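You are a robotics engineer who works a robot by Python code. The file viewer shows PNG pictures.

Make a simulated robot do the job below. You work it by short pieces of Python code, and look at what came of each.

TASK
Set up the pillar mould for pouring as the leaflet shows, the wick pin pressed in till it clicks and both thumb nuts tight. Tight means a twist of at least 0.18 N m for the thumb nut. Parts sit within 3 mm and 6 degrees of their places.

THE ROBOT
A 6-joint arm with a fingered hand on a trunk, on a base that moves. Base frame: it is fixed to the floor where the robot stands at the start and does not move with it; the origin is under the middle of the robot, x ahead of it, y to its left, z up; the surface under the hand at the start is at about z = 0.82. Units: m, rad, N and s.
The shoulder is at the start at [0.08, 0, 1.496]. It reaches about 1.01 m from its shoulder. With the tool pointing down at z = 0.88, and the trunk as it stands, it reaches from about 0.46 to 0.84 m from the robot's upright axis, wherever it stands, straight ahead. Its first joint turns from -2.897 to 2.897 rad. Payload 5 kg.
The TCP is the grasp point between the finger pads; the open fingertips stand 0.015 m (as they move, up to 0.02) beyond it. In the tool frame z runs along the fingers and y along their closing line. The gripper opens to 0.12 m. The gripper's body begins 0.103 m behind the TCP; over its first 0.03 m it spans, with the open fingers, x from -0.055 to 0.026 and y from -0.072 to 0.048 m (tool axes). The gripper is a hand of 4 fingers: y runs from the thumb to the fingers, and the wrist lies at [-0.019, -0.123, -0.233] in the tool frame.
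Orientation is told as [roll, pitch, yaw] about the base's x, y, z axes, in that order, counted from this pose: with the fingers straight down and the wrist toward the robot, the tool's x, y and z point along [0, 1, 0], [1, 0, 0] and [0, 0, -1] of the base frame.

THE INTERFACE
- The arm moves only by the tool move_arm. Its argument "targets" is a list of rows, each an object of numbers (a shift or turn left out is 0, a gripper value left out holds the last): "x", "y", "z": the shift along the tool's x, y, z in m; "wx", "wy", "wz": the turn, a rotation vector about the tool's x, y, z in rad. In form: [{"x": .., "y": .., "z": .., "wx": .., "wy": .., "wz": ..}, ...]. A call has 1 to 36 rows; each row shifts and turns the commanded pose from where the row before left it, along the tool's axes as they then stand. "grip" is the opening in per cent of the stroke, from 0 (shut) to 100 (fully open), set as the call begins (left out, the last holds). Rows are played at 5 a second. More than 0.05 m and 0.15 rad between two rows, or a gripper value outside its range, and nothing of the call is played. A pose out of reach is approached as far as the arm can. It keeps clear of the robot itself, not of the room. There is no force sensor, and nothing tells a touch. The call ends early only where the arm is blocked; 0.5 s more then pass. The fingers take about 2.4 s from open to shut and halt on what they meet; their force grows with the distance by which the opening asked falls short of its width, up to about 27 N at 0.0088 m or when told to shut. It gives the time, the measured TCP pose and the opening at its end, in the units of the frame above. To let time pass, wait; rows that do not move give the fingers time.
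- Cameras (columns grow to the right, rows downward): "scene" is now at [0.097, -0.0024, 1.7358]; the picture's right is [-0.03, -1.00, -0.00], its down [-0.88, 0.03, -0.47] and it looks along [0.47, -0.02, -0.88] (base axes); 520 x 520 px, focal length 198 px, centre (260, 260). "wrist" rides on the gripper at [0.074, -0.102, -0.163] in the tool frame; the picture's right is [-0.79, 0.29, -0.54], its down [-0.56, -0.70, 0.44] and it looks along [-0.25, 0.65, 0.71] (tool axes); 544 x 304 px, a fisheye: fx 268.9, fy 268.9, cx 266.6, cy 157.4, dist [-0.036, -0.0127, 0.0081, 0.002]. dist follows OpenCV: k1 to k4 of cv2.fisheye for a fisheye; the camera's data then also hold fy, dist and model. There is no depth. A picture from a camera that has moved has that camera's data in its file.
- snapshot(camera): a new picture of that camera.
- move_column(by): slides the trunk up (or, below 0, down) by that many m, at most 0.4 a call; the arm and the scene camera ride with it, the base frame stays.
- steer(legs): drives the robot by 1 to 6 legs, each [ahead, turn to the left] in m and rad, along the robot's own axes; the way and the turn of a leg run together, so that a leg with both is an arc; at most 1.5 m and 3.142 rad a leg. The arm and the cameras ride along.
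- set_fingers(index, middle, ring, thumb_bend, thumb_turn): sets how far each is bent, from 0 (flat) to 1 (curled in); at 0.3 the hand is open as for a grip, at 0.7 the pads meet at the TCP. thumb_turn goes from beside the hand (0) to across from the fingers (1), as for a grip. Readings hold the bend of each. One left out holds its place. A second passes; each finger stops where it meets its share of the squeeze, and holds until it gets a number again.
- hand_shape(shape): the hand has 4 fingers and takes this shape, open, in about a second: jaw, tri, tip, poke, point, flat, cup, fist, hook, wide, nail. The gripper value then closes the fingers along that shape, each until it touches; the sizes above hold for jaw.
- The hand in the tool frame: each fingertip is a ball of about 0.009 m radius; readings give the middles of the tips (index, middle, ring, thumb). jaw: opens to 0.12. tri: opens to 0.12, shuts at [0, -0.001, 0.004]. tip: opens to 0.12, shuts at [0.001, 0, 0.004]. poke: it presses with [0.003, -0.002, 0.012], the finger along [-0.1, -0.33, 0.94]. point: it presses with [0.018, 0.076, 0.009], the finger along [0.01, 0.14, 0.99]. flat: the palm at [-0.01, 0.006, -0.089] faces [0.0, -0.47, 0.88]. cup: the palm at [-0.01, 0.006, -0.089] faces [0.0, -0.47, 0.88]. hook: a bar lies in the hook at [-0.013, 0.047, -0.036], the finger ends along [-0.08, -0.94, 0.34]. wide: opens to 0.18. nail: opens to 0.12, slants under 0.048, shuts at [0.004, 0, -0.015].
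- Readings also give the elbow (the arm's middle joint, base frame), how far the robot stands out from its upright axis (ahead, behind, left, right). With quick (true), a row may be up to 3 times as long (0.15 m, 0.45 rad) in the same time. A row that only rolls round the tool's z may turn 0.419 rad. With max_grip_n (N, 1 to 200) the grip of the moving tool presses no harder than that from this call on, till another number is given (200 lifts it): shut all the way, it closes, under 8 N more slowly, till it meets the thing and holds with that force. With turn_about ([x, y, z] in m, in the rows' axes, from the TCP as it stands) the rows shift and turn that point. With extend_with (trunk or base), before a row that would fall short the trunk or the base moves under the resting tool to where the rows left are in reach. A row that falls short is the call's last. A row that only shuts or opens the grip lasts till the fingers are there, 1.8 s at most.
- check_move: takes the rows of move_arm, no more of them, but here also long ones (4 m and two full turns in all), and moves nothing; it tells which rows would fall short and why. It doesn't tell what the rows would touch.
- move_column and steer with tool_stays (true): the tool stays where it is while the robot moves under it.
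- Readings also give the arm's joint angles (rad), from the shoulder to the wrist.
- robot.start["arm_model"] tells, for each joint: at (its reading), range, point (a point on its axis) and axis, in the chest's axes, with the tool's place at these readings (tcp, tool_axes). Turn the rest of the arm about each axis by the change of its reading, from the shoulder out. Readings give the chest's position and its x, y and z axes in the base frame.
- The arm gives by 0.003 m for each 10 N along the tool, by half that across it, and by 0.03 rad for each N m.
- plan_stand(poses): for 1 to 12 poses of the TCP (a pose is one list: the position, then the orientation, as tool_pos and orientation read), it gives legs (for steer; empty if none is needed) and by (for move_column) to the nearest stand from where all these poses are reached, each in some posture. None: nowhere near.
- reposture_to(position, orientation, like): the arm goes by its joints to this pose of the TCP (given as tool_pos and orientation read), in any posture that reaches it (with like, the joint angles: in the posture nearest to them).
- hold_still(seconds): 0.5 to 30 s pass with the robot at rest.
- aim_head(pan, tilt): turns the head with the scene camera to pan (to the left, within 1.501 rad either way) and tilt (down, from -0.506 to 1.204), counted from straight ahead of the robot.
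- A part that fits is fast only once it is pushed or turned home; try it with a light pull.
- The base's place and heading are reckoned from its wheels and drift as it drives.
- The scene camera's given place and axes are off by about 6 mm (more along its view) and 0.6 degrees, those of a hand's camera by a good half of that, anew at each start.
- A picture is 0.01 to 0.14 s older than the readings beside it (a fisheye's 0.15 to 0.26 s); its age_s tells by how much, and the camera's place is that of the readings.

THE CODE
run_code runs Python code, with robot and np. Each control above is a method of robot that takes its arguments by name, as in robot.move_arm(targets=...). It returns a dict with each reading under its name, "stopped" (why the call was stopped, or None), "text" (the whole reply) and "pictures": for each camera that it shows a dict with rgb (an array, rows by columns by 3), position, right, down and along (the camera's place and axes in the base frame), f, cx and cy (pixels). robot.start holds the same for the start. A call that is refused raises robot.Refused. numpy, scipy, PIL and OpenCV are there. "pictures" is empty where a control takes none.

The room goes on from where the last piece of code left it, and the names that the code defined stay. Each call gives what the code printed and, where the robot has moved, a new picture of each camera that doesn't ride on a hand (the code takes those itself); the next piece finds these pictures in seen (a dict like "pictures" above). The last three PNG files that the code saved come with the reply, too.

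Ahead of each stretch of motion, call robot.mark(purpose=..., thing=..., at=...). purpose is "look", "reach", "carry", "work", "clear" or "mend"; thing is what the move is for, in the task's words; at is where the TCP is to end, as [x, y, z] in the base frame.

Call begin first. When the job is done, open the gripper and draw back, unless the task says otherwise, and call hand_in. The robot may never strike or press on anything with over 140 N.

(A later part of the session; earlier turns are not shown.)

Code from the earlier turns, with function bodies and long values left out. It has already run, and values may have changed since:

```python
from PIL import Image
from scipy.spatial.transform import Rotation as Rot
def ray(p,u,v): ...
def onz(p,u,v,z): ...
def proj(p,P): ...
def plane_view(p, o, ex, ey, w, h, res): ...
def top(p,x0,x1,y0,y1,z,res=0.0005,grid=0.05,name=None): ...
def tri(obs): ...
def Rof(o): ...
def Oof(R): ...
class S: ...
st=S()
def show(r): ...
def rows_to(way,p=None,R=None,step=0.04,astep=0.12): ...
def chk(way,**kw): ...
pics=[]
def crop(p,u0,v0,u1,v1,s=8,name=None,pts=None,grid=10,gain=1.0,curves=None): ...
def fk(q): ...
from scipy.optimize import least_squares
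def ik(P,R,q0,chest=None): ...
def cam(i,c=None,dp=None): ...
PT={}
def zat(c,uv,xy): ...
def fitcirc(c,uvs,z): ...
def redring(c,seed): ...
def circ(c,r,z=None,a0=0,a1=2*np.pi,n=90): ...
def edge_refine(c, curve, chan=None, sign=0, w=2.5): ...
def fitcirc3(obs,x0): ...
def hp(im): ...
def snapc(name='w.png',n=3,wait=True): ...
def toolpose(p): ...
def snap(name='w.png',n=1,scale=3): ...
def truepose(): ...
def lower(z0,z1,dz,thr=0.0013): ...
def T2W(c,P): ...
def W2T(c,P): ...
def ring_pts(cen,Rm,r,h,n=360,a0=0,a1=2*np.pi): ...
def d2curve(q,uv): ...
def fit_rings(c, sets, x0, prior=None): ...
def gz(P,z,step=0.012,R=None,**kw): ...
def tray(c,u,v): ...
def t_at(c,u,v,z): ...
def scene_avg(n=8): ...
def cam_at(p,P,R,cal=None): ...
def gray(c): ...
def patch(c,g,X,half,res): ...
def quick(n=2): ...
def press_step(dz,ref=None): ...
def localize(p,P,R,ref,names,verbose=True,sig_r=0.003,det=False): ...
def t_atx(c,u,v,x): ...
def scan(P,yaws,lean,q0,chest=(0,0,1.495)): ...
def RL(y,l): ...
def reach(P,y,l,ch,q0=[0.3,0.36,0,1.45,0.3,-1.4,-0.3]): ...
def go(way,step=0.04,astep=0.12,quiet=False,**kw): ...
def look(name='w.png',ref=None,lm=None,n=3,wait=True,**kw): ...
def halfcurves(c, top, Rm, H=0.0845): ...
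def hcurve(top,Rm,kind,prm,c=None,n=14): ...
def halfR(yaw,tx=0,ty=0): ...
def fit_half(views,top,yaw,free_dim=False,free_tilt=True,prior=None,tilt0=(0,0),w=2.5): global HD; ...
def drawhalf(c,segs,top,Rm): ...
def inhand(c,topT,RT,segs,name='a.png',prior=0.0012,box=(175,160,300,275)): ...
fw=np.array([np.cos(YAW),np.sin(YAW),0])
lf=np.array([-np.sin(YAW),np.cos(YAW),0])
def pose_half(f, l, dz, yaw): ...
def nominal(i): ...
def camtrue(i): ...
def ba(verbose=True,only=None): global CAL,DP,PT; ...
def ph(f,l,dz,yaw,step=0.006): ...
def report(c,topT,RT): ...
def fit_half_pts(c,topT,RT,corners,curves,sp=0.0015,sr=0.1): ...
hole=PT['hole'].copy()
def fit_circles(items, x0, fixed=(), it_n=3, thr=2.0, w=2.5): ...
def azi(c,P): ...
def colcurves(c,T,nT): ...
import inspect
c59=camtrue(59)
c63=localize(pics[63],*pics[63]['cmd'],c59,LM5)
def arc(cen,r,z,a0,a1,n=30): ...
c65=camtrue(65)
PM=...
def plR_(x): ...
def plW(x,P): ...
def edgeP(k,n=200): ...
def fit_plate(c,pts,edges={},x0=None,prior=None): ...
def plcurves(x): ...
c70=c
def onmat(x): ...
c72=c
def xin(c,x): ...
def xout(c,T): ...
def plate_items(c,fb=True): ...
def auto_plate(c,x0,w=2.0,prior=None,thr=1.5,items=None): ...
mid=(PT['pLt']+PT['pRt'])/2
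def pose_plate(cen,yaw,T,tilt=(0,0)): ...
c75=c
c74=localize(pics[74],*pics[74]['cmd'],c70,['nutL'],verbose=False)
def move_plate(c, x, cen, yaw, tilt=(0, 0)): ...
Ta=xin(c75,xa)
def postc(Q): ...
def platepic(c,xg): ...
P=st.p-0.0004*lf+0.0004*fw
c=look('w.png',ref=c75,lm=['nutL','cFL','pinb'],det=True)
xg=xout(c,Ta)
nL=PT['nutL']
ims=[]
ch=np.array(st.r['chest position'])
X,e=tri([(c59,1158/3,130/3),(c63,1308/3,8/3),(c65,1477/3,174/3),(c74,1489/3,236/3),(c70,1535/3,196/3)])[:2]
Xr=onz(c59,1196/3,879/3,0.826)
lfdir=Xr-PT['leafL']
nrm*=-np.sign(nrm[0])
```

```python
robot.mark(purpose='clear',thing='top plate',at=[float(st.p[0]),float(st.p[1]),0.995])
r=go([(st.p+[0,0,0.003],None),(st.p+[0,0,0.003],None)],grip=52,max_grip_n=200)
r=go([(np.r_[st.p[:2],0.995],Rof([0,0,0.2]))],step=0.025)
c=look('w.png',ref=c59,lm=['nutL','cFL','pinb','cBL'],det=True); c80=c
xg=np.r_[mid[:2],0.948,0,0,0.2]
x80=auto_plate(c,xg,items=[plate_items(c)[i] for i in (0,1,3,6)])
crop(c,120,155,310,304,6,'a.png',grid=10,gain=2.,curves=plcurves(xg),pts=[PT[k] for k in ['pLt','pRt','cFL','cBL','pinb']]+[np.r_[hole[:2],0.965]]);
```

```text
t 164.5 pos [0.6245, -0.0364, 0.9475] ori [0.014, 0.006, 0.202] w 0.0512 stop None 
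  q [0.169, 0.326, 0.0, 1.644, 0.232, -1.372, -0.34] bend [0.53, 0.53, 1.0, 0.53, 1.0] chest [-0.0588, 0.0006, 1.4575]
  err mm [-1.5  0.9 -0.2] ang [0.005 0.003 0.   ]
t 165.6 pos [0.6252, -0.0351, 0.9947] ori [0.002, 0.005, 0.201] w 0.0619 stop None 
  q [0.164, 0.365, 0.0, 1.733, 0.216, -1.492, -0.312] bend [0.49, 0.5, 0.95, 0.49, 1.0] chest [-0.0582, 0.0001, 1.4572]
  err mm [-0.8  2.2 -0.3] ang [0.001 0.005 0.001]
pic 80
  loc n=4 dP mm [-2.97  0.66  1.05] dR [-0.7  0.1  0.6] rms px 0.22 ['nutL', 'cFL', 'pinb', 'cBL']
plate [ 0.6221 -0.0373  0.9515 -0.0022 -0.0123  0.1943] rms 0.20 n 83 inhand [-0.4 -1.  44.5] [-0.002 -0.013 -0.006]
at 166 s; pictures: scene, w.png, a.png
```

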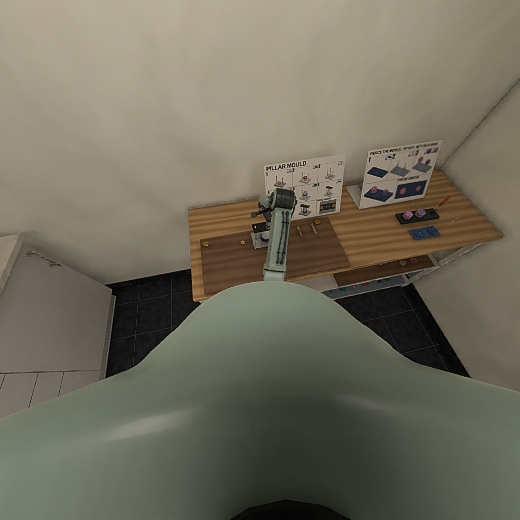

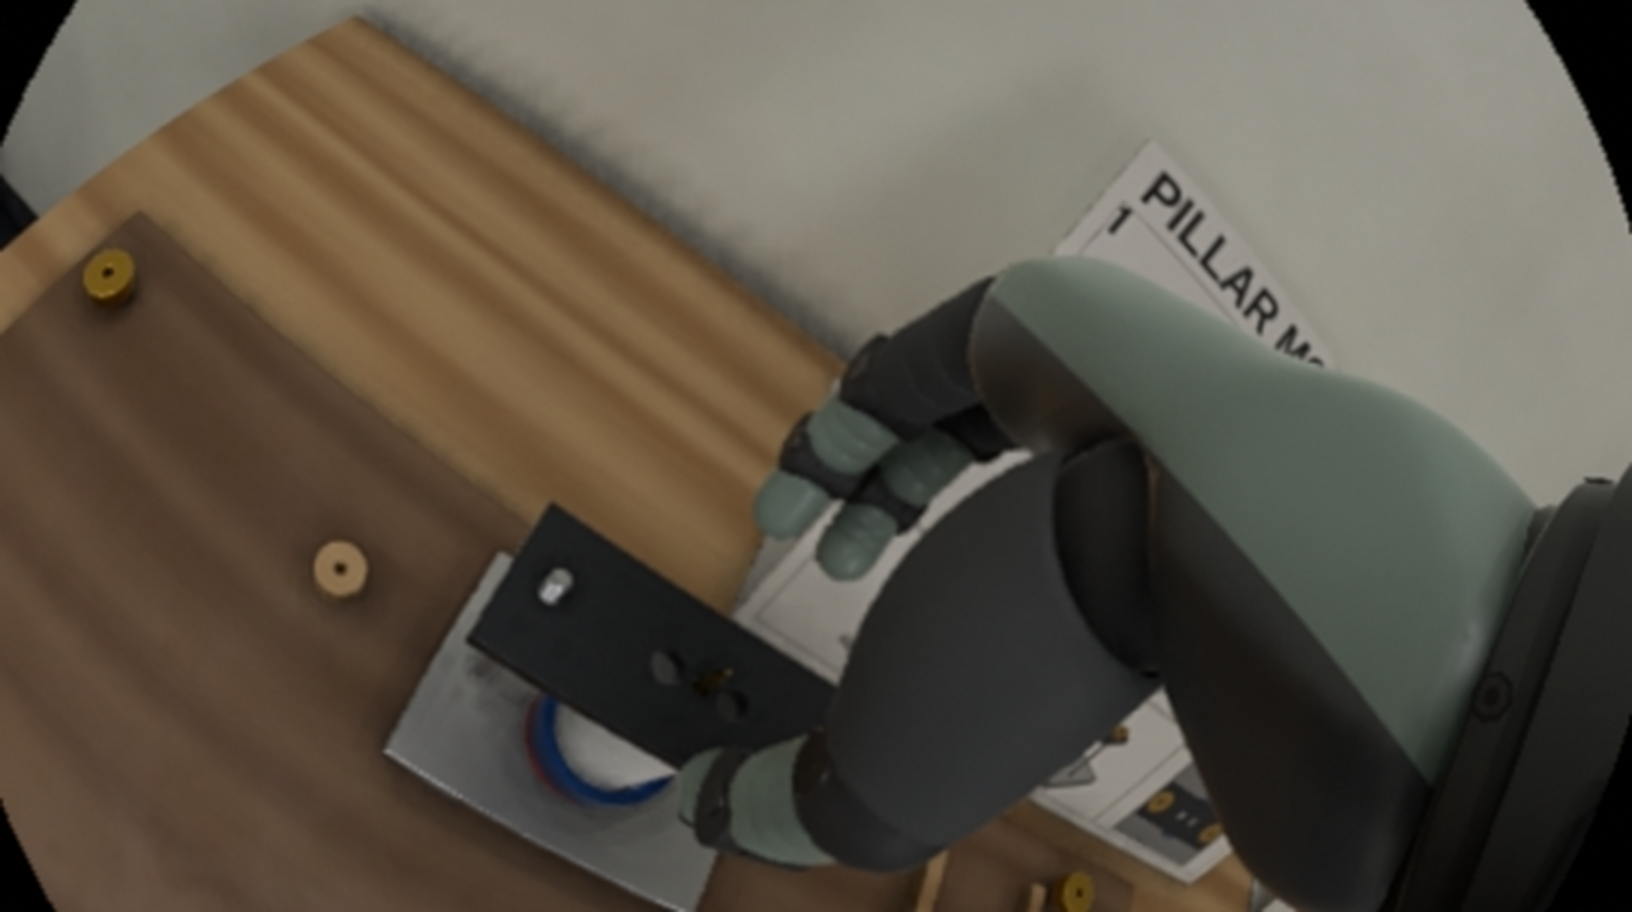

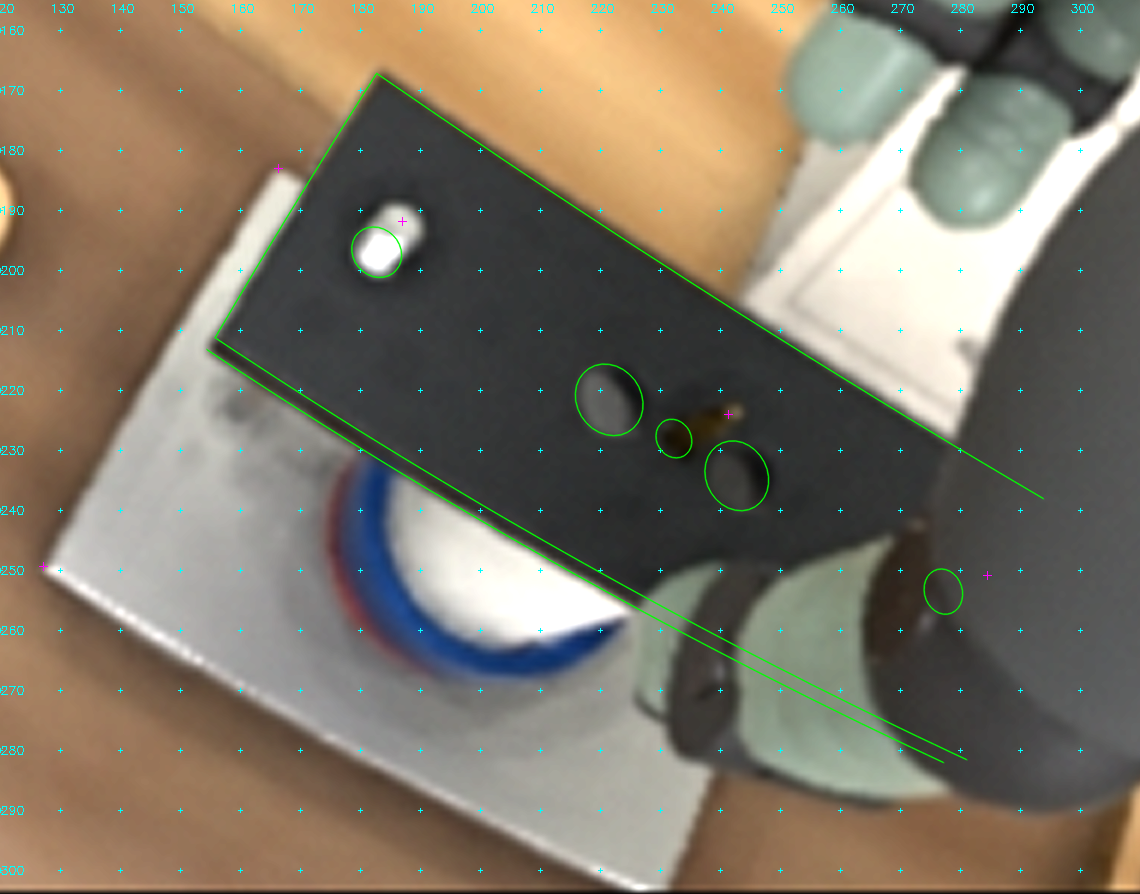

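```python
yn=1.2; Rn=Rof([0,0,yn]); nutT=np.array([0,-0.0015,0])
Gn=PT['nutL']-Rn@nutT; Gn[2]=0.8478
robot.mark(purpose='reach',thing='thumb nut',at=[float(x) for x in Gn])
r=go([((0.612,0.10,0.985),Rof([0,0,0.65])),(np.r_[Gn[:2]-[0,0.02],0.915],Rof([0,0,1.15])),(np.r_[Gn[:2],0.885],Rn),(np.r_[Gn[:2],0.868],None,0.01)],step=0.04,astep=0.12,grip=36,max_grip_n=200)
c=look('w.png'); c81=c
q=proj(c,PT['nutL']).astype(int)
crop(c,q[0]-50,q[1]-60,q[0]+50,q[1]+50,9,'a.png',grid=10,gain=1.7,curves=[circ(nL,0.014),circ(nL,0.003)],pts=[T2W(c,t) for t in st.r['fingertips']]); print(st.r['fingertips'])
```

```text
t 168.9 pos [0.5953, 0.273, 0.8661] ori [0.004, 0.006, 1.197] w 0.0416 stop None 
  q [-0.272, 0.497, 0.0, 1.136, 0.525, -1.26, -0.991] bend [0.56, 0.55, 0.95, 0.56, 1.0] chest [-0.0579, 0.0006, 1.4572]
  err mm [-2.7 -0.8 -1.9] ang [-0.004  0.006 -0.003]
pic 81
[[0.0108, 0.0306, 0.005], [-0.0118, 0.0311, 0.0055], [-0.0333, -0.0096, -0.065], [0.0003, -0.0316, 0.0039]]
at 169 s; pictures: scene, w.png, a.png
```

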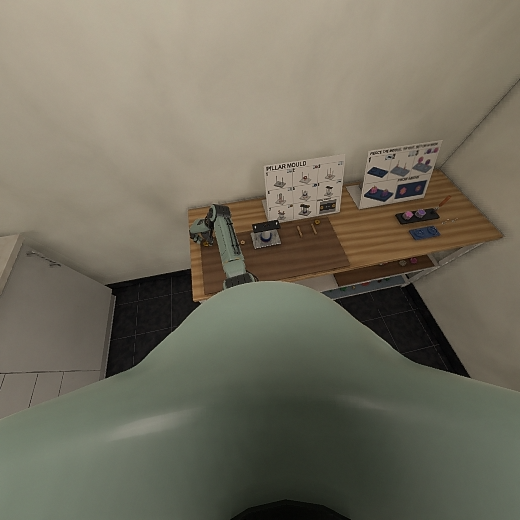

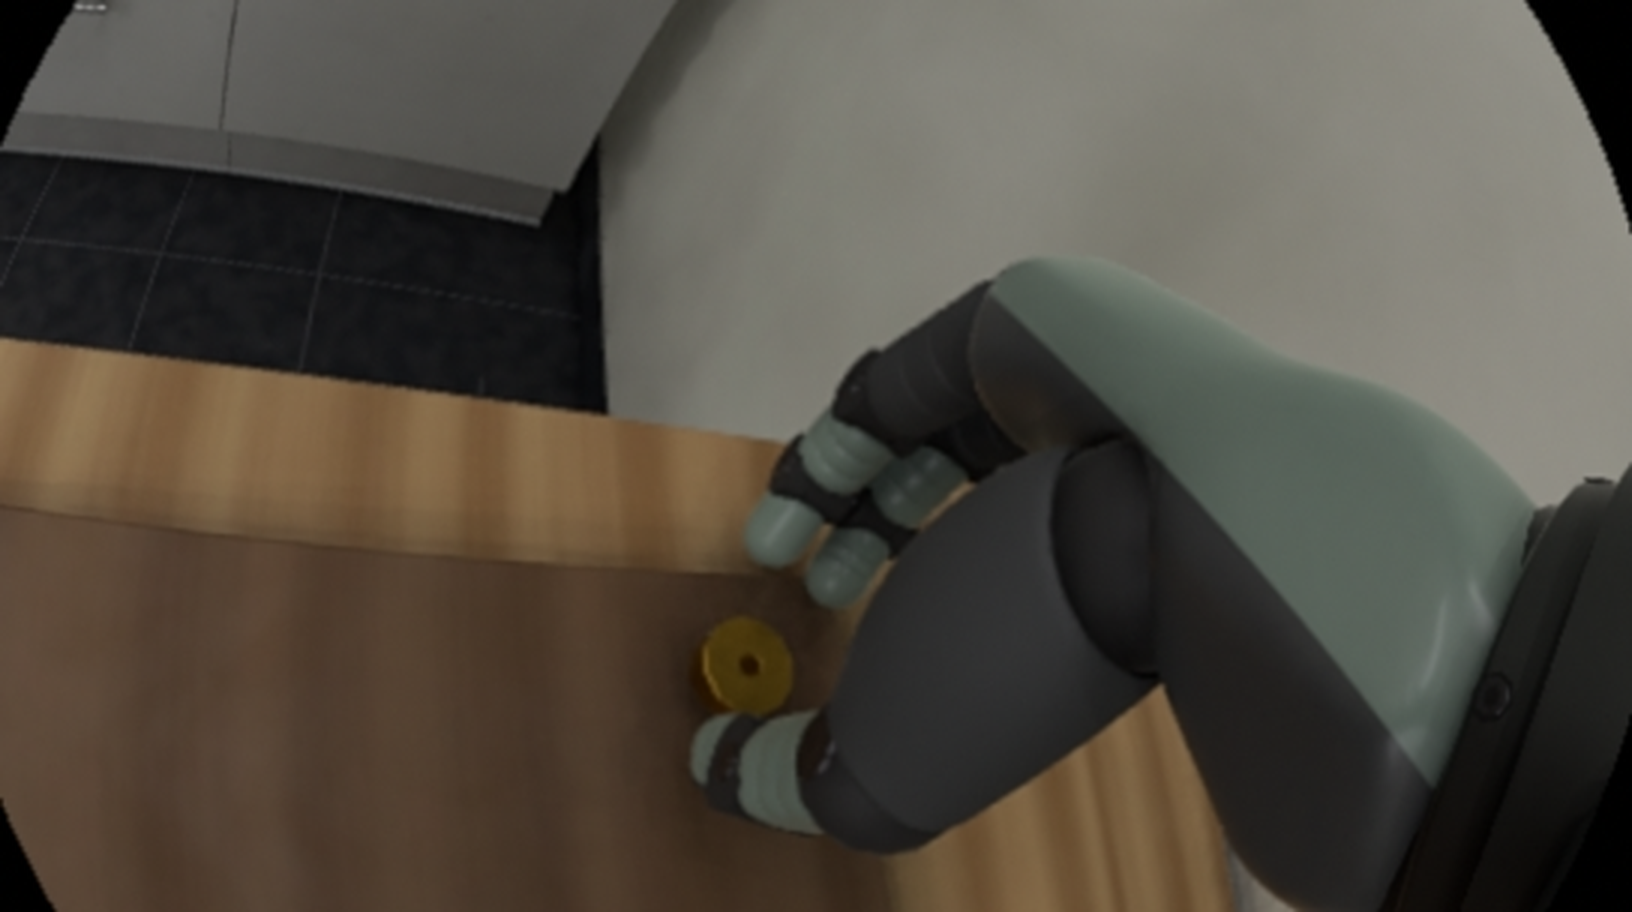

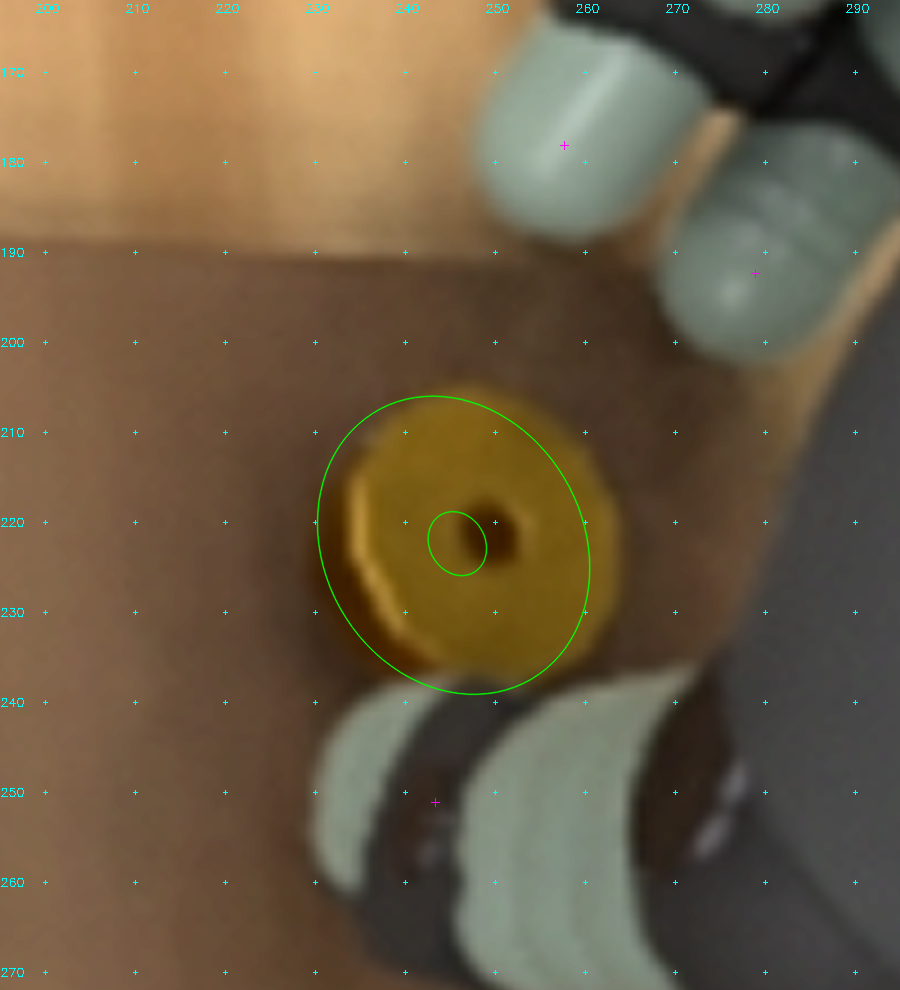

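```python
NC=(0.7,0.5,-1.0)
def nut_fit(c,X,arcs,r=0.014,fixz=True,w=3.0):
    items=[(c,(lambda x,a=a:arc(x,x[3],x[2],a[0],a[1],24)),NC) for a in arcs]+[(c,lambda x:arc(x,0.0028,x[2],0,6.2,24),NC)]
    return fit_circles(items,np.r_[X,r],fixed=(2,) if fixz else (3,),w=w)
xr=nut_fit(c72,nL,[(0,6.2)]); xr2=nut_fit(c74,nL,[(0,6.2)])
X0=onz(c81,249.2,221.1,nL[2])
xa=nut_fit(c81,X0,[(yn-2.0,yn+2.3)]); xb_=nut_fit(c81,X0,[(yn-2.0,yn+2.3)],r=xr[3],fixz=False)
print(np.round(W2T(c81,xa[:3])*1e3,1),np.round(W2T(c81,xb_[:3])*1e3,1))
```

```text
[0.5974 0.2721 0.8471 0.0139] rms 0.31 52
[0.5973 0.2721 0.8471 0.014 ] rms 0.35 52
[0.6006 0.2736 0.8471 0.014 ] rms 0.34 52
[0.6006 0.2736 0.8471 0.0139] rms 0.35 52
[-2.5  0.7 20.9] [-2.5  0.8 20.9]
at 169 s; pictures: none, as the robot has not moved
```

```python
ih=W2T(c81,xa[:3])
P=st.p+st.R@np.array([ih[0]-0.0,ih[1]+0.0015,0])
r=go([(np.r_[P[:2],0.858],None),(np.r_[P[:2],0.8482],None,0.004)])
st.r=robot.move_arm(targets=[{}],grip=0,max_grip_n=10); show(st.r); print(st.r['fingertips'])
c=look('w.png'); c82=c
X0=T2W(c,[0,-0.0015,0.001])
crop(c,210,160,310,270,9,'a.png',grid=10,gain=1.7,curves=[circ(X0,0.014),circ(X0,0.003)],pts=[T2W(c,t) for t in st.r['fingertips']]); print(st.r['fingertips'])
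```

```text
t 170.6 pos [0.5993, 0.2759, 0.8479] ori [0.002, 0.004, 1.196] w 0.0416 stop None 
  q [-0.272, 0.515, 0.0, 1.051, 0.538, -1.201, -1.026] bend [0.56, 0.56, 0.95, 0.56, 1.0] chest [-0.0584, 0.0002, 1.4572]
  err mm [-1.8  0.9 -0.3] ang [-0.003  0.003 -0.004]
t 171.7 pos [0.5999, 0.2755, 0.8486] ori [0.001, 0.004, 1.196] w 0.0164 stop None 
  q [-0.272, 0.515, 0.0, 1.051, 0.538, -1.201, -1.026] bend [0.63, 0.64, 0.95, 0.63, 1.0] chest [-0.0584, 0.0003, 1.4572]
[[0.0111, 0.0183, 0.0057], [-0.0116, 0.0159, 0.0061], [-0.0333, -0.0096, -0.065], [0.0003, -0.0226, 0.0044]]
pic 82
[[0.011, 0.0189, 0.004], [-0.0122, 0.0168, 0.0049], [-0.0329, -0.0078, -0.0701], [-0.0004, -0.0202, 0.0034]]
at 172 s; pictures: scene, w.png, a.png
```

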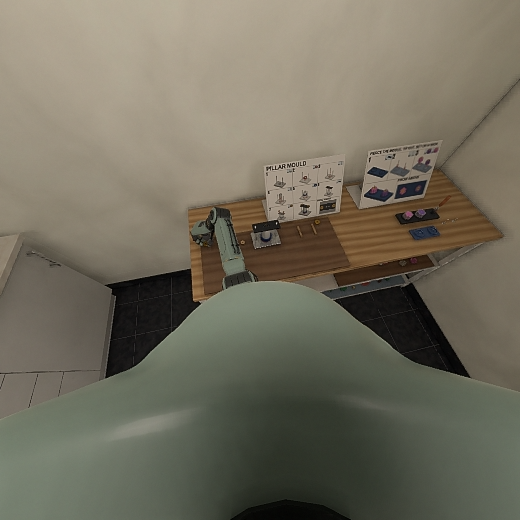

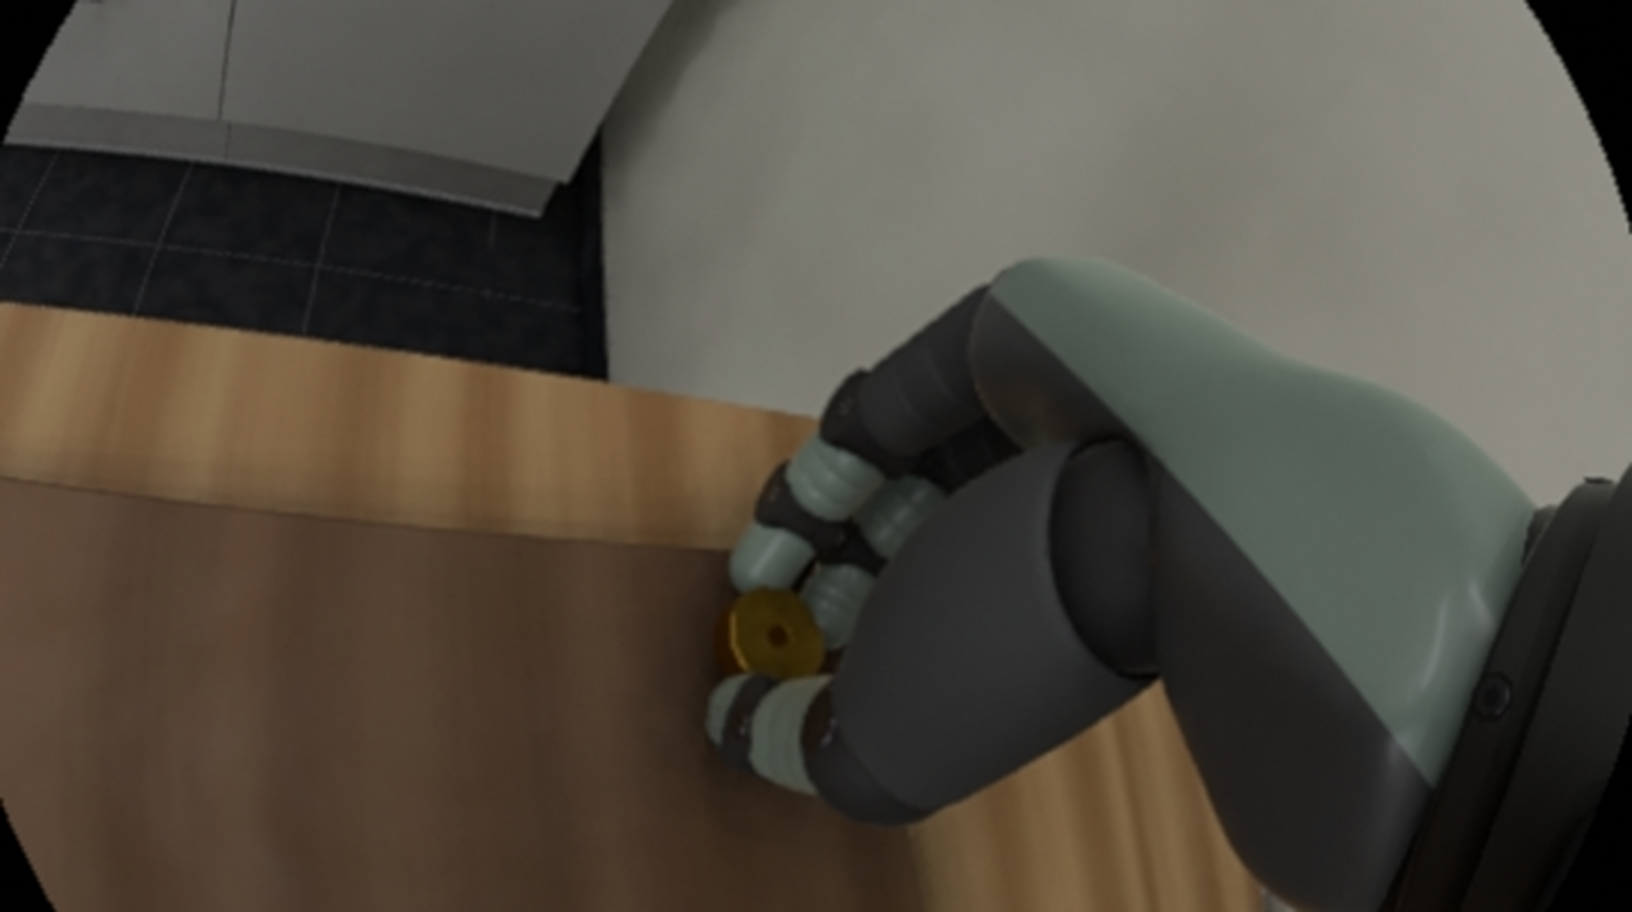

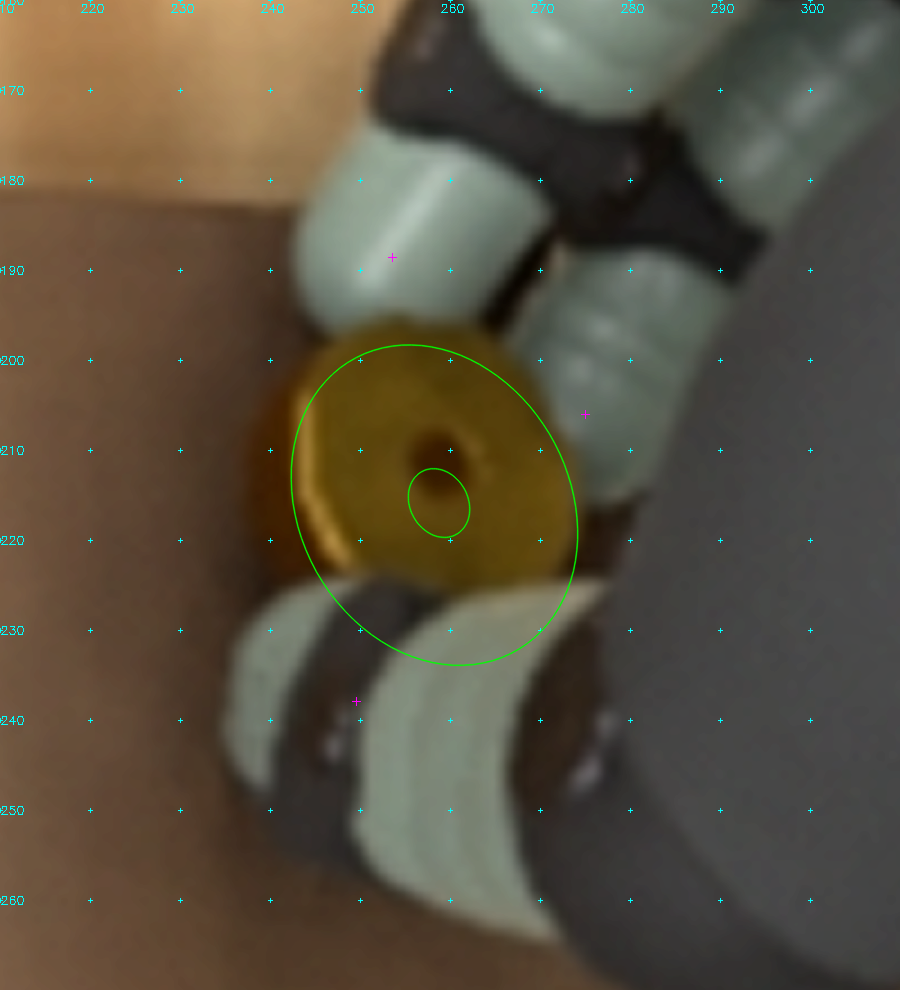

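```python
nT0=t_at(c82,258.7,211.5,0.001); print(nT0)
pL=PT['pLt'].copy(); pR=PT['pRt'].copy()
y0=1.85; R=Rof([0,0,y0]); P=pL-R@nT0; P[2]=0.997; P[:2]+=[0.0015,0]
robot.mark(purpose='carry',thing='thumb nut',at=[float(P[0]),float(P[1]),0.974])
r=go([(st.p+[0,0,0.012],None,0.012),((0.603,0.20,0.95),Rof([0,0,1.45])),((0.611,0.08,1.0),Rof([0,0,1.75])),(P,R,0.025)],step=0.04,astep=0.12)
c=look('w.png'); c83=c
X0=T2W(c,nT0)
crop(c,190,170,310,280,8,'a.png',grid=10,gain=1.9,curves=[circ(X0,0.014),circ(X0,0.003),circ(pL,0.003)]+plcurves(xg)); print(st.r['fingertips'])
```

```text
[0.00127937 0.00171984 0.001     ]
t 175.0 pos [0.6161, 0.0143, 0.9966] ori [0.003, -0.005, 1.846] w 0.0196 stop None 
  q [0.155, 0.784, 0.0, 0.995, 0.648, -1.997, -1.789] bend [0.63, 0.65, 1.0, 0.63, 1.0] chest [-0.0582, 0.0006, 1.4572]
  err mm [-0.5  1.4 -0.4] ang [ 0.004  0.004 -0.004]
pic 83
[[0.011, 0.0191, 0.0047], [-0.0122, 0.0168, 0.0049], [-0.0343, -0.0044, -0.0783], [-0.0004, -0.0202, 0.0034]]
at 175 s; pictures: scene, w.png, a.png
```

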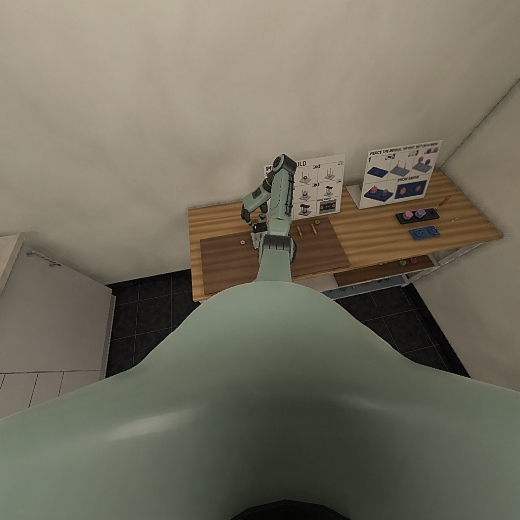

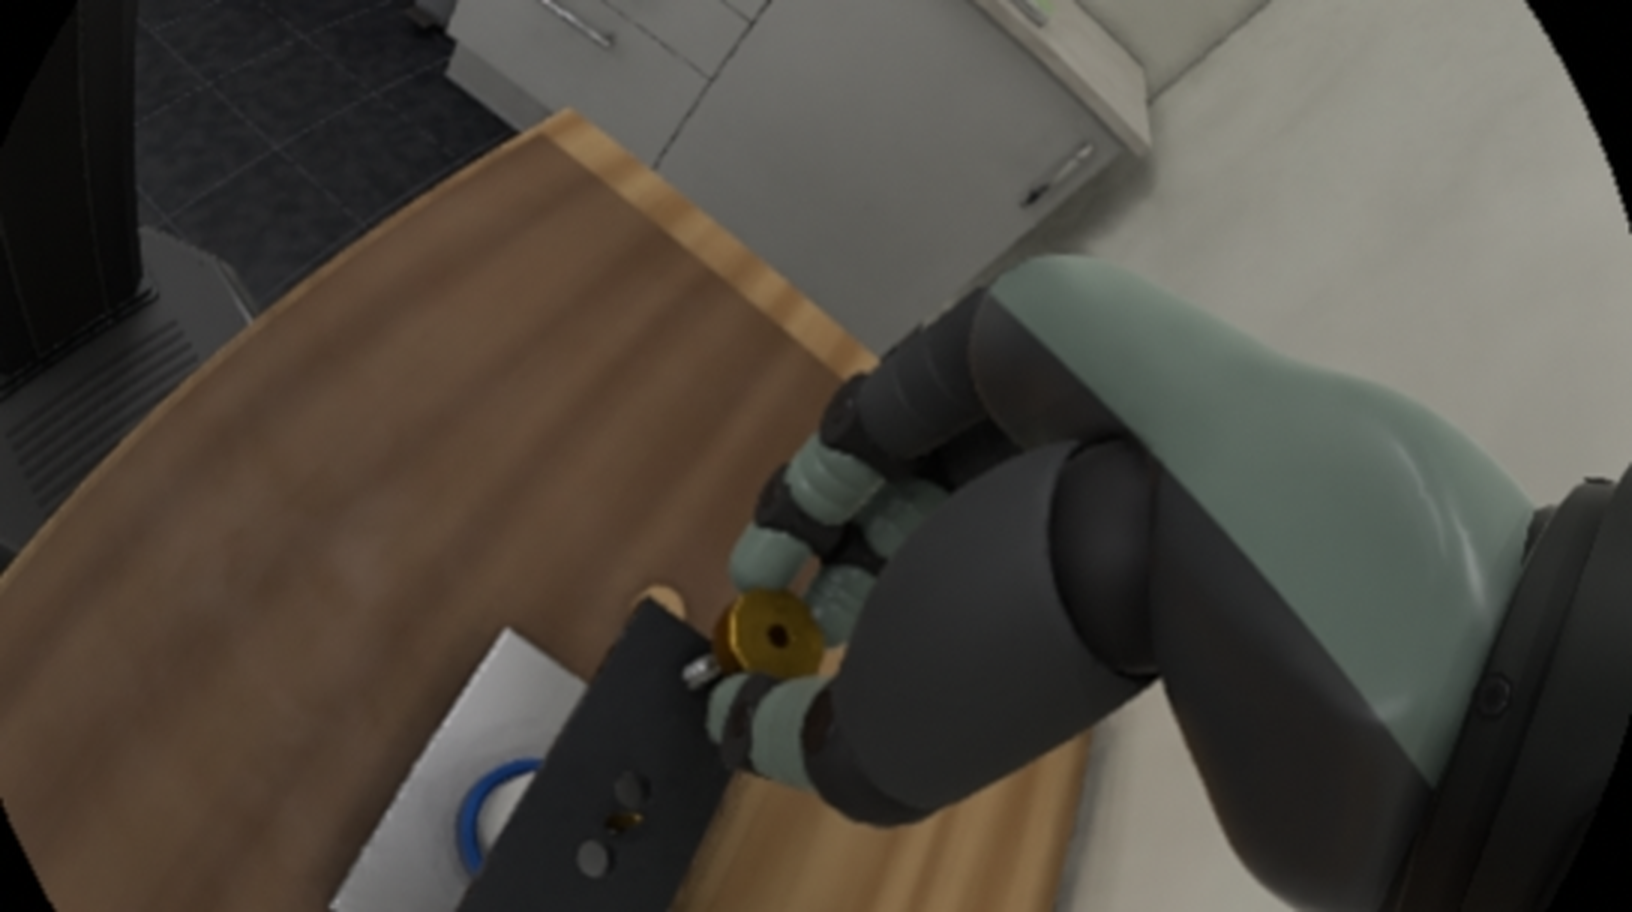

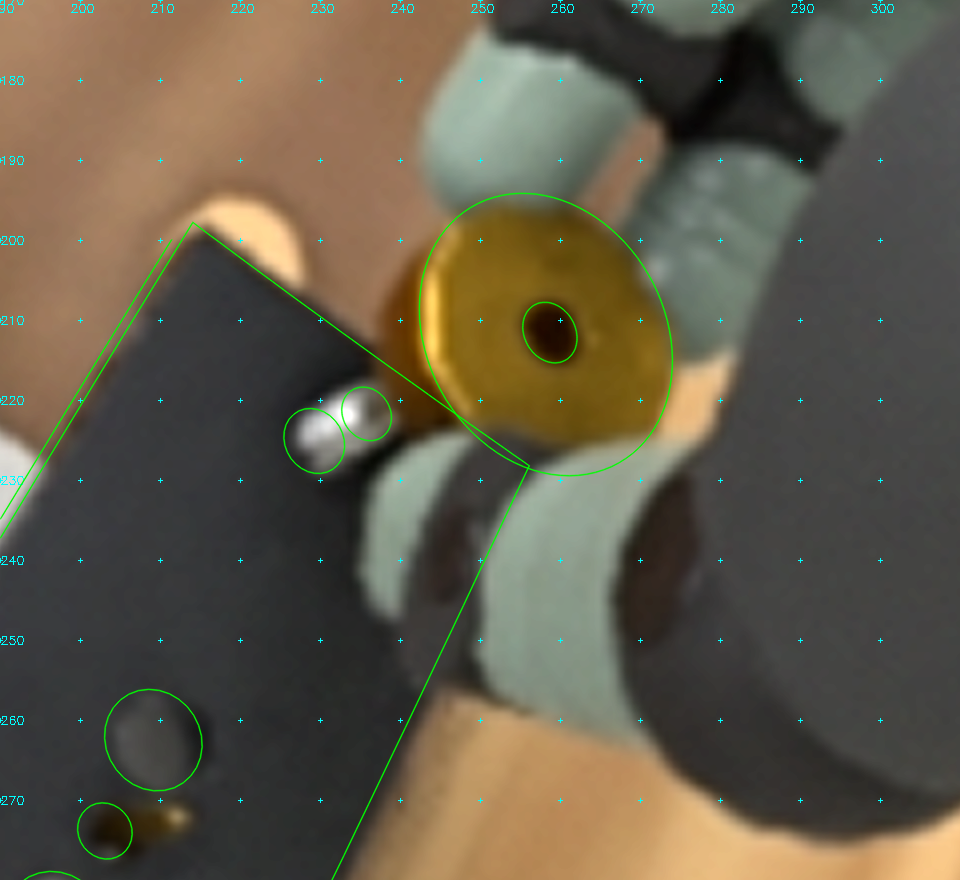

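```python
a=crop(c81,225,198,275,245,12,None,grid=5,gain=2.2); b=crop(c83,232,188,282,235,12,None,grid=5,gain=2.2)
Image.fromarray(np.hstack([a,b])).save('a.png')
crop(c83,220,210,245,235,24,'b.png',grid=5,gain=2.0,curves=[circ(pL,0.003)]);
```

```text
at 175 s; pictures: a.png, b.png
```

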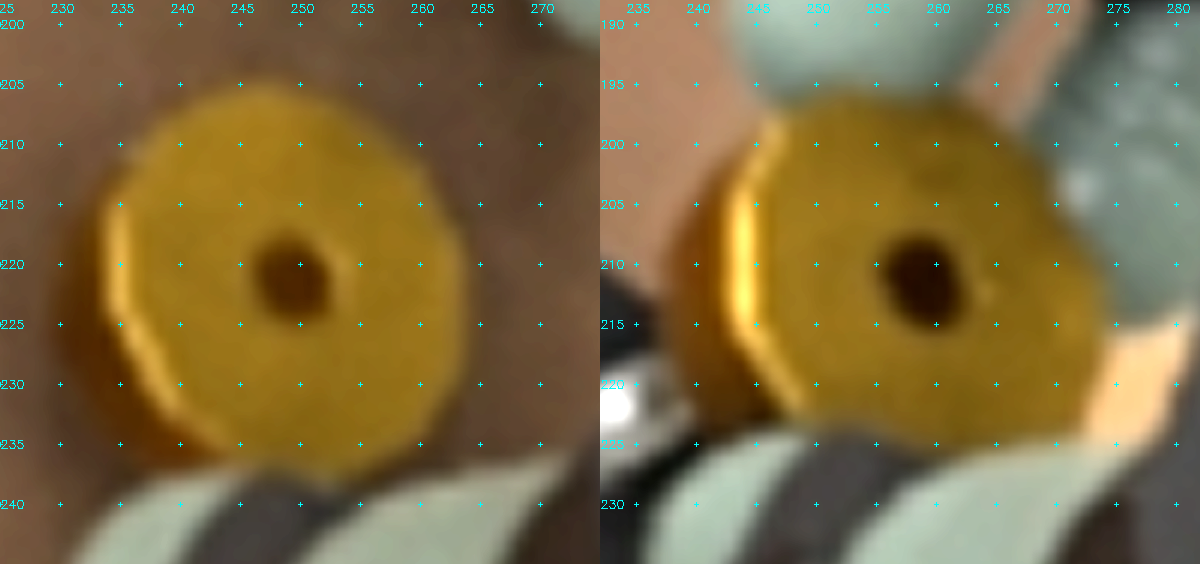

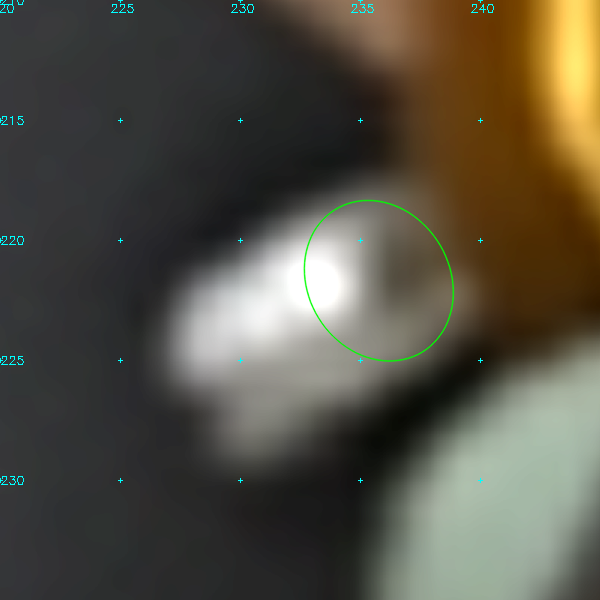

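```python
def gon(x,h,R_=0.0143,N=12,n=30):
    a=x[5]+np.arange(N+1)*2*np.pi/N; V=np.stack([R_*np.cos(a),R_*np.sin(a),np.full(N+1,h)],1)
    Pn=np.concatenate([np.linspace(V[i],V[i+1],n) for i in range(N)])
    return x[:3]+Pn@Rot.from_rotvec([x[3],x[4],0]).as_matrix().T
def fit_nut(c,top_,bot,bore,x0,H=0.009,zs=0.0007,N=12,R_=0.0143):
    best=None
    for ph in np.linspace(0,2*np.pi/N,5)[:-1]:
        def f(x): return np.concatenate([d2curve(proj(c,gon(x,-0.0004,R_,N)),np.array(top_))/0.3,d2curve(proj(c,gon(x,-H,R_,N)),np.array(bot))/0.4,(proj(c,x[:3])-bore)/0.25,[(x[2]-x0[2])/zs]])
        s=least_squares(f,np.r_[x0[:3],0,0,ph],x_scale=[1e-3]*3+[0.03]*3)
        if best is None or s.cost<best.cost: best=s
    s=best; print(np.round(s.x,4),'cost %.1f'%s.cost,'sd',np.round(np.sqrt(np.diag(np.linalg.inv(s.jac.T@s.jac))),3),'inhand',np.round(W2T(c,s.x[:3])*1e3,1)); return s.x
t81=[(233.7,215),(233.7,223.5),(238,232),(237.5,209.5),(246,204.7),(255,208),(260,213),(263.5,222),(262.5,229),(259,235)]; b81=[(229.7,222),(230,228),(233,234.5)]
t83=[(242.4,205),(242.4,214),(247,222.3),(246,198.5),(263,197.3),(267,200.2),(274.2,215),(273.3,220),(272.3,224)]; b83=[(237.3,210),(237.5,216),(239.5,204.5),(240,223)]
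for H in (0.008,0.009,0.010):
    n81=fit_nut(c81,t81,b81,(249.3,221.1),xa,H); n83=fit_nut(c83,t83,b83,(258.8,211.4),T2W(c83,nT0),H)
pt=onz(c83,236.6,221.5,0.9605); print(pt-pL, T2W(c83,nT0)-pt)
```

```text
[6.003e-01 2.736e-01 8.475e-01 4.550e-02 1.000e-04 3.127e-01] cost 6.8 sd [0.    0.    0.001 0.032 0.019 0.053] inhand [-2.3  0.7 20.5]
[ 0.6149  0.0138  0.9962 -0.0132 -0.064   0.0729] cost 3.5 sd [0.    0.    0.001 0.017 0.023 0.04 ] inhand [1.3 1.4 0.8]
[ 0.6006  0.2738  0.8471  0.0365 -0.0092  0.3127] cost 4.0 sd [0.    0.    0.001 0.033 0.019 0.046] inhand [-2.5  1.  20.9]
[ 0.6151  0.0143  0.9956 -0.0163 -0.0809  0.008 ] cost 2.7 sd [0.    0.    0.001 0.017 0.022 0.043] inhand [1.  1.8 1.4]
[ 0.6009  0.274   0.8467  0.029  -0.0192 -0.2241] cost 5.0 sd [0.    0.    0.001 0.026 0.019 0.036] inhand [-2.7  1.3 21.3]
[ 0.6153  0.0148  0.9951 -0.0125 -0.0947 -0.0185] cost 5.1 sd [0.    0.    0.001 0.017 0.022 0.042] inhand [0.7 2.2 1.9]
[4.45148629e-04 6.93655767e-04 2.21717910e-05] [ 0.00105485 -0.00069366  0.0355    ]
at 175 s; pictures: none, as the robot has not moved
```

```python
r83=cam_at(pics[83],st.p-np.r_[(pt-pL)[:2],0],st.R)
xpl=np.r_[mid[:2],0.9485,0,0,0.2]
PT['qFL']=plW(xpl,PM['FL']); PT['qpL']=plW(xpl,PM['pL']); PT['qpR']=plW(xpl,PM['pR'])
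LMq=['qpL','qpR','cFL','qFL']
Tn=(np.array([0.00115,0.0016,0.001]), st.R.T@Rot.from_rotvec([-0.015,-0.05,0]).as_matrix()@np.array([0,0,1.]))
def nut_pose(top,yaw,Tn):
    R=Rof([0,0,yaw]); n=R@Tn[1]; ax=np.cross(n,[0,0,1.]); R=Rot.from_rotvec(ax/max(np.linalg.norm(ax),1e-9)*np.arcsin(np.linalg.norm(ax))).as_matrix()@R
    return np.asarray(top)-R@Tn[0],R
offn=r83['tool_pos']-st.p
P,R=nut_pose(np.r_[pL[:2],0.9605+0.0145+0.003],y0,Tn); P=P-offn
r=go([(P+[0,0,0.008],R),(P,None,0.004)])
c=look('w.png',ref=r83,lm=LMq,det=True); c84=c
X0=T2W(c,Tn[0]); print((X0-pL)*1e3)
crop(c,190,170,310,280,8,'a.png',grid=10,gain=1.9,curves=[circ(X0,0.014),circ(X0,0.003),circ(pL,0.003)]+plcurves(xpl)); print(st.r['fingertips'])
```

```text
t 176.5 pos [0.6155, 0.0137, 0.9771] ori [0.055, -0.032, 1.847] w 0.019 stop None 
  q [0.155, 0.822, 0.0, 0.853, 0.639, -1.958, -1.822] bend [0.63, 0.65, 1.0, 0.63, 1.0] chest [-0.058, 0.0001, 1.4572]
  err mm [ 0.1  0.1 -1.8] ang [ 0.001  0.012 -0.002]
pic 84
  loc n=2 dP mm [-0.98 -1.62  1.43] dR [ 1.2  0.7 -0.5] rms px 0.09 ['qpL', 'cFL']
[-0.53718852 -0.92109854 18.95527909]
[[0.011, 0.0191, 0.0047], [-0.0122, 0.0168, 0.0049], [-0.0343, -0.0044, -0.0783], [-0.0005, -0.021, 0.0027]]
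at 177 s; pictures: scene, w.png, a.png
```

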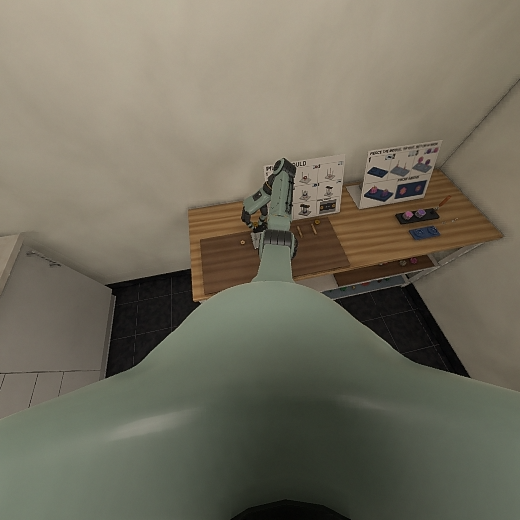

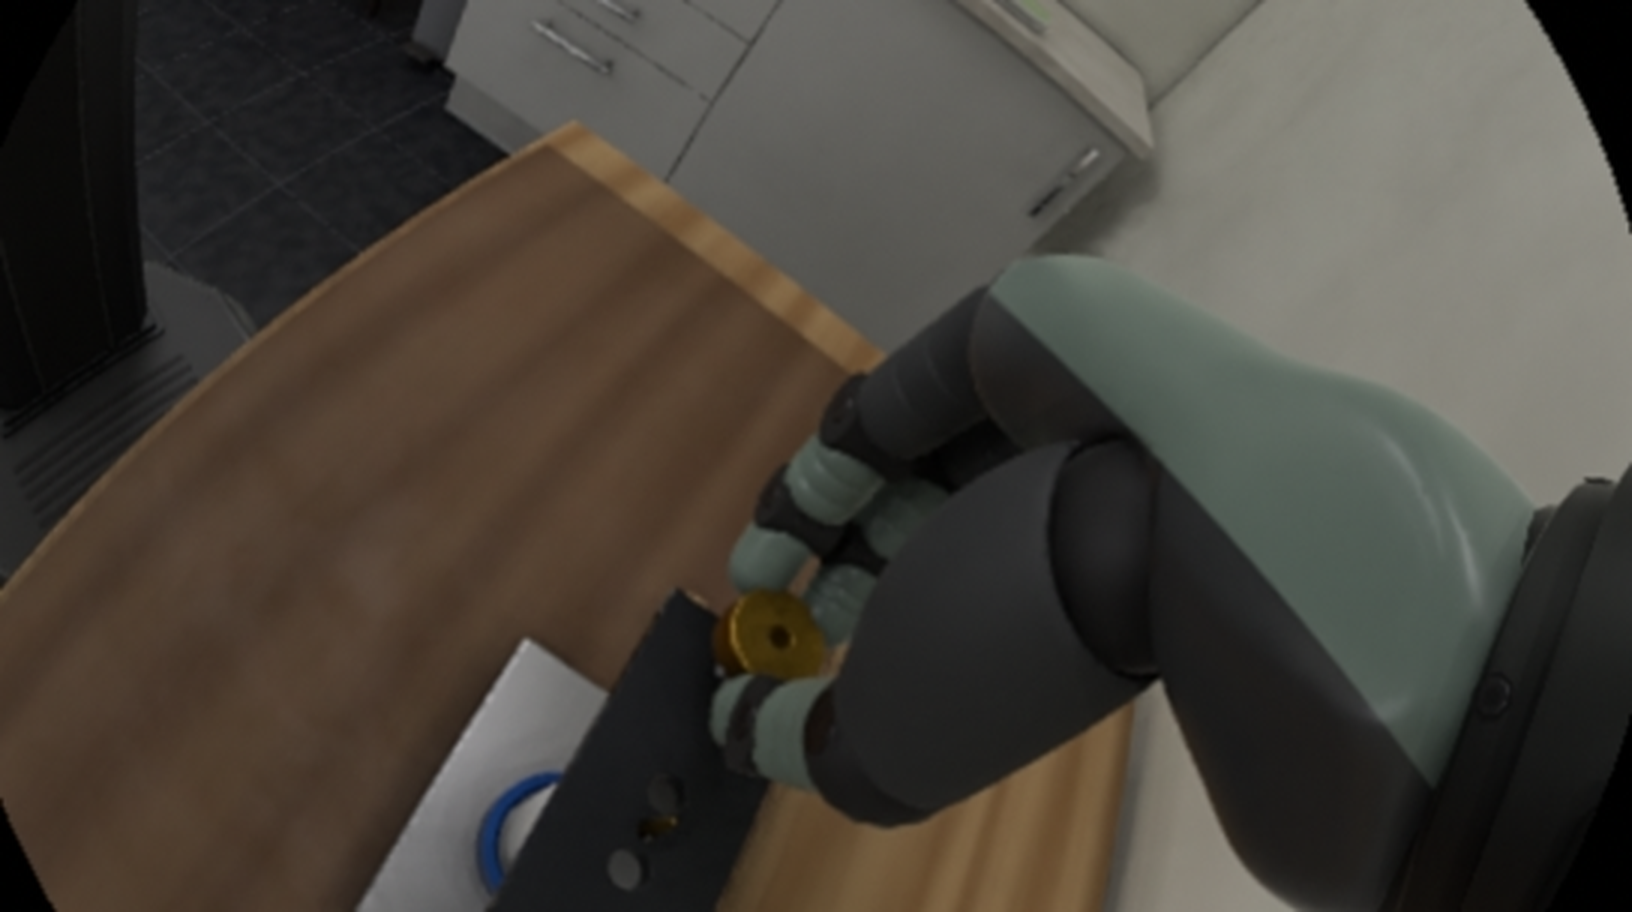

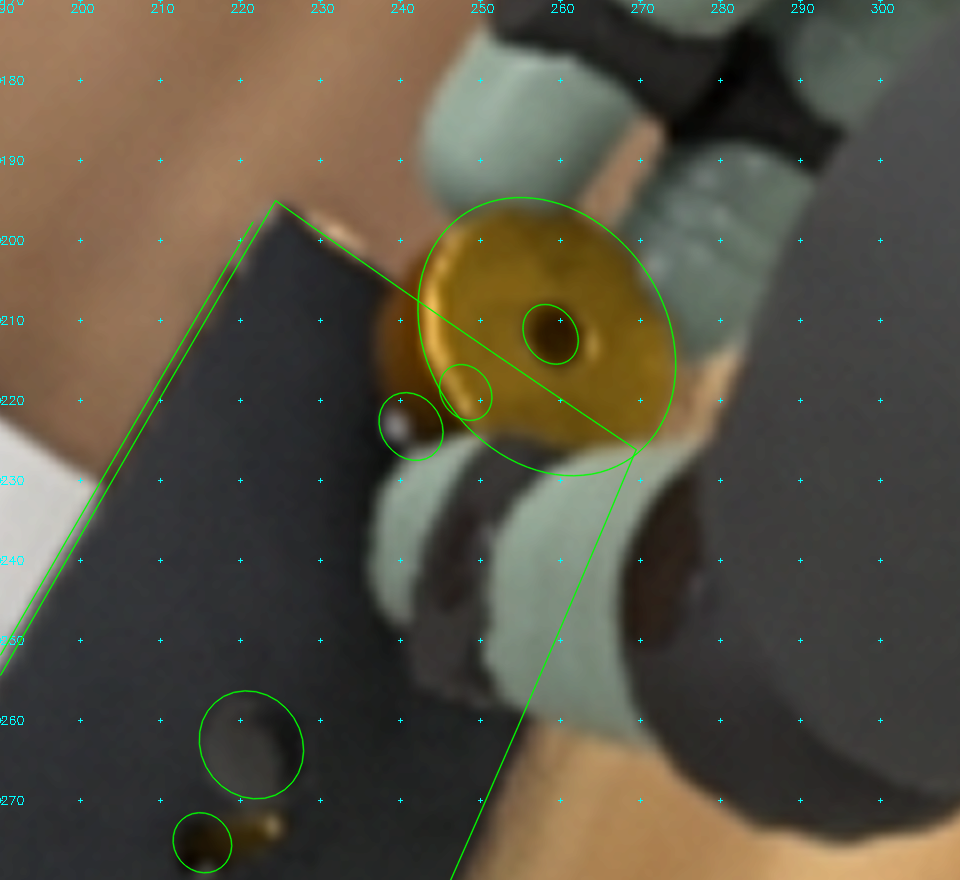

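```python
src=inspect.getsource(localize).replace('def localize(p,P,R,ref,names,verbose=True,sig_r=0.003,det=False)','def localize(p,P,R,ref,names,verbose=True,sig_r=0.003,det=False,sig_p=0.004,thr=0.9)').replace('x[:3]/0.004','x[:3]/np.asarray(sig_p)').replace('m[j,i]<0.9','m[j,i]<thr')
exec(src)
c84=localize(pics[84],st.p,st.R,r83,LMq,det=True,sig_p=[0.002,0.002,0.0005],thr=0.8); print((T2W(c84,Tn[0])-pL)*1e3)
robot.mark(purpose='work',thing='thumb nut',at=[float(st.p[0]),float(st.p[1]),0.963])
r=go([(st.p-[0,0,0.006],None)],step=0.0015)
c=look('w.png',ref=c84,lm=LMq,det=True,thr=0.8,sig_p=[0.0007,0.0007,0.004],sig_r=0.002); c85=c
X0=T2W(c,Tn[0]); print((X0-pL)*1e3)
crop(c,190,170,310,280,8,'a.png',grid=10,gain=1.9,curves=[circ(X0,0.014),circ(X0,0.003),circ(pL,0.003)]+plcurves(xpl)); print(st.r['fingertips'])
```

```text
loc n=2 dP mm [-0.73 -1.07  0.1 ] dR [1.2 2.2 0.1] rms px 0.15 ['qpL', 'cFL']
[-0.29142289 -0.37612047 17.63090462]
t 178.2 pos [0.6149, 0.015, 0.972] ori [0.049, -0.031, 1.846] w 0.0187 stop None 
  q [0.154, 0.822, 0.0, 0.838, 0.635, -1.944, -1.831] bend [0.64, 0.65, 1.0, 0.63, 1.0] chest [-0.058, 0.0001, 1.4572]
  err mm [-0.5  1.4 -0.9] ang [ 0.001  0.006 -0.003]
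pic 85
  loc n=3 dP mm [-0.37  0.04 -1.08] dR [ 1.   2.7 -0.1] rms px 0.34 ['qpL', 'cFL', 'qFL']
[ 0.07268433  0.73798682 10.44319938]
[[0.0108, 0.0176, 0.004], [-0.0107, 0.0168, 0.0062], [-0.0343, -0.0044, -0.0783], [-0.0009, -0.0212, 0.0039]]
at 179 s; pictures: scene, w.png, a.png
```

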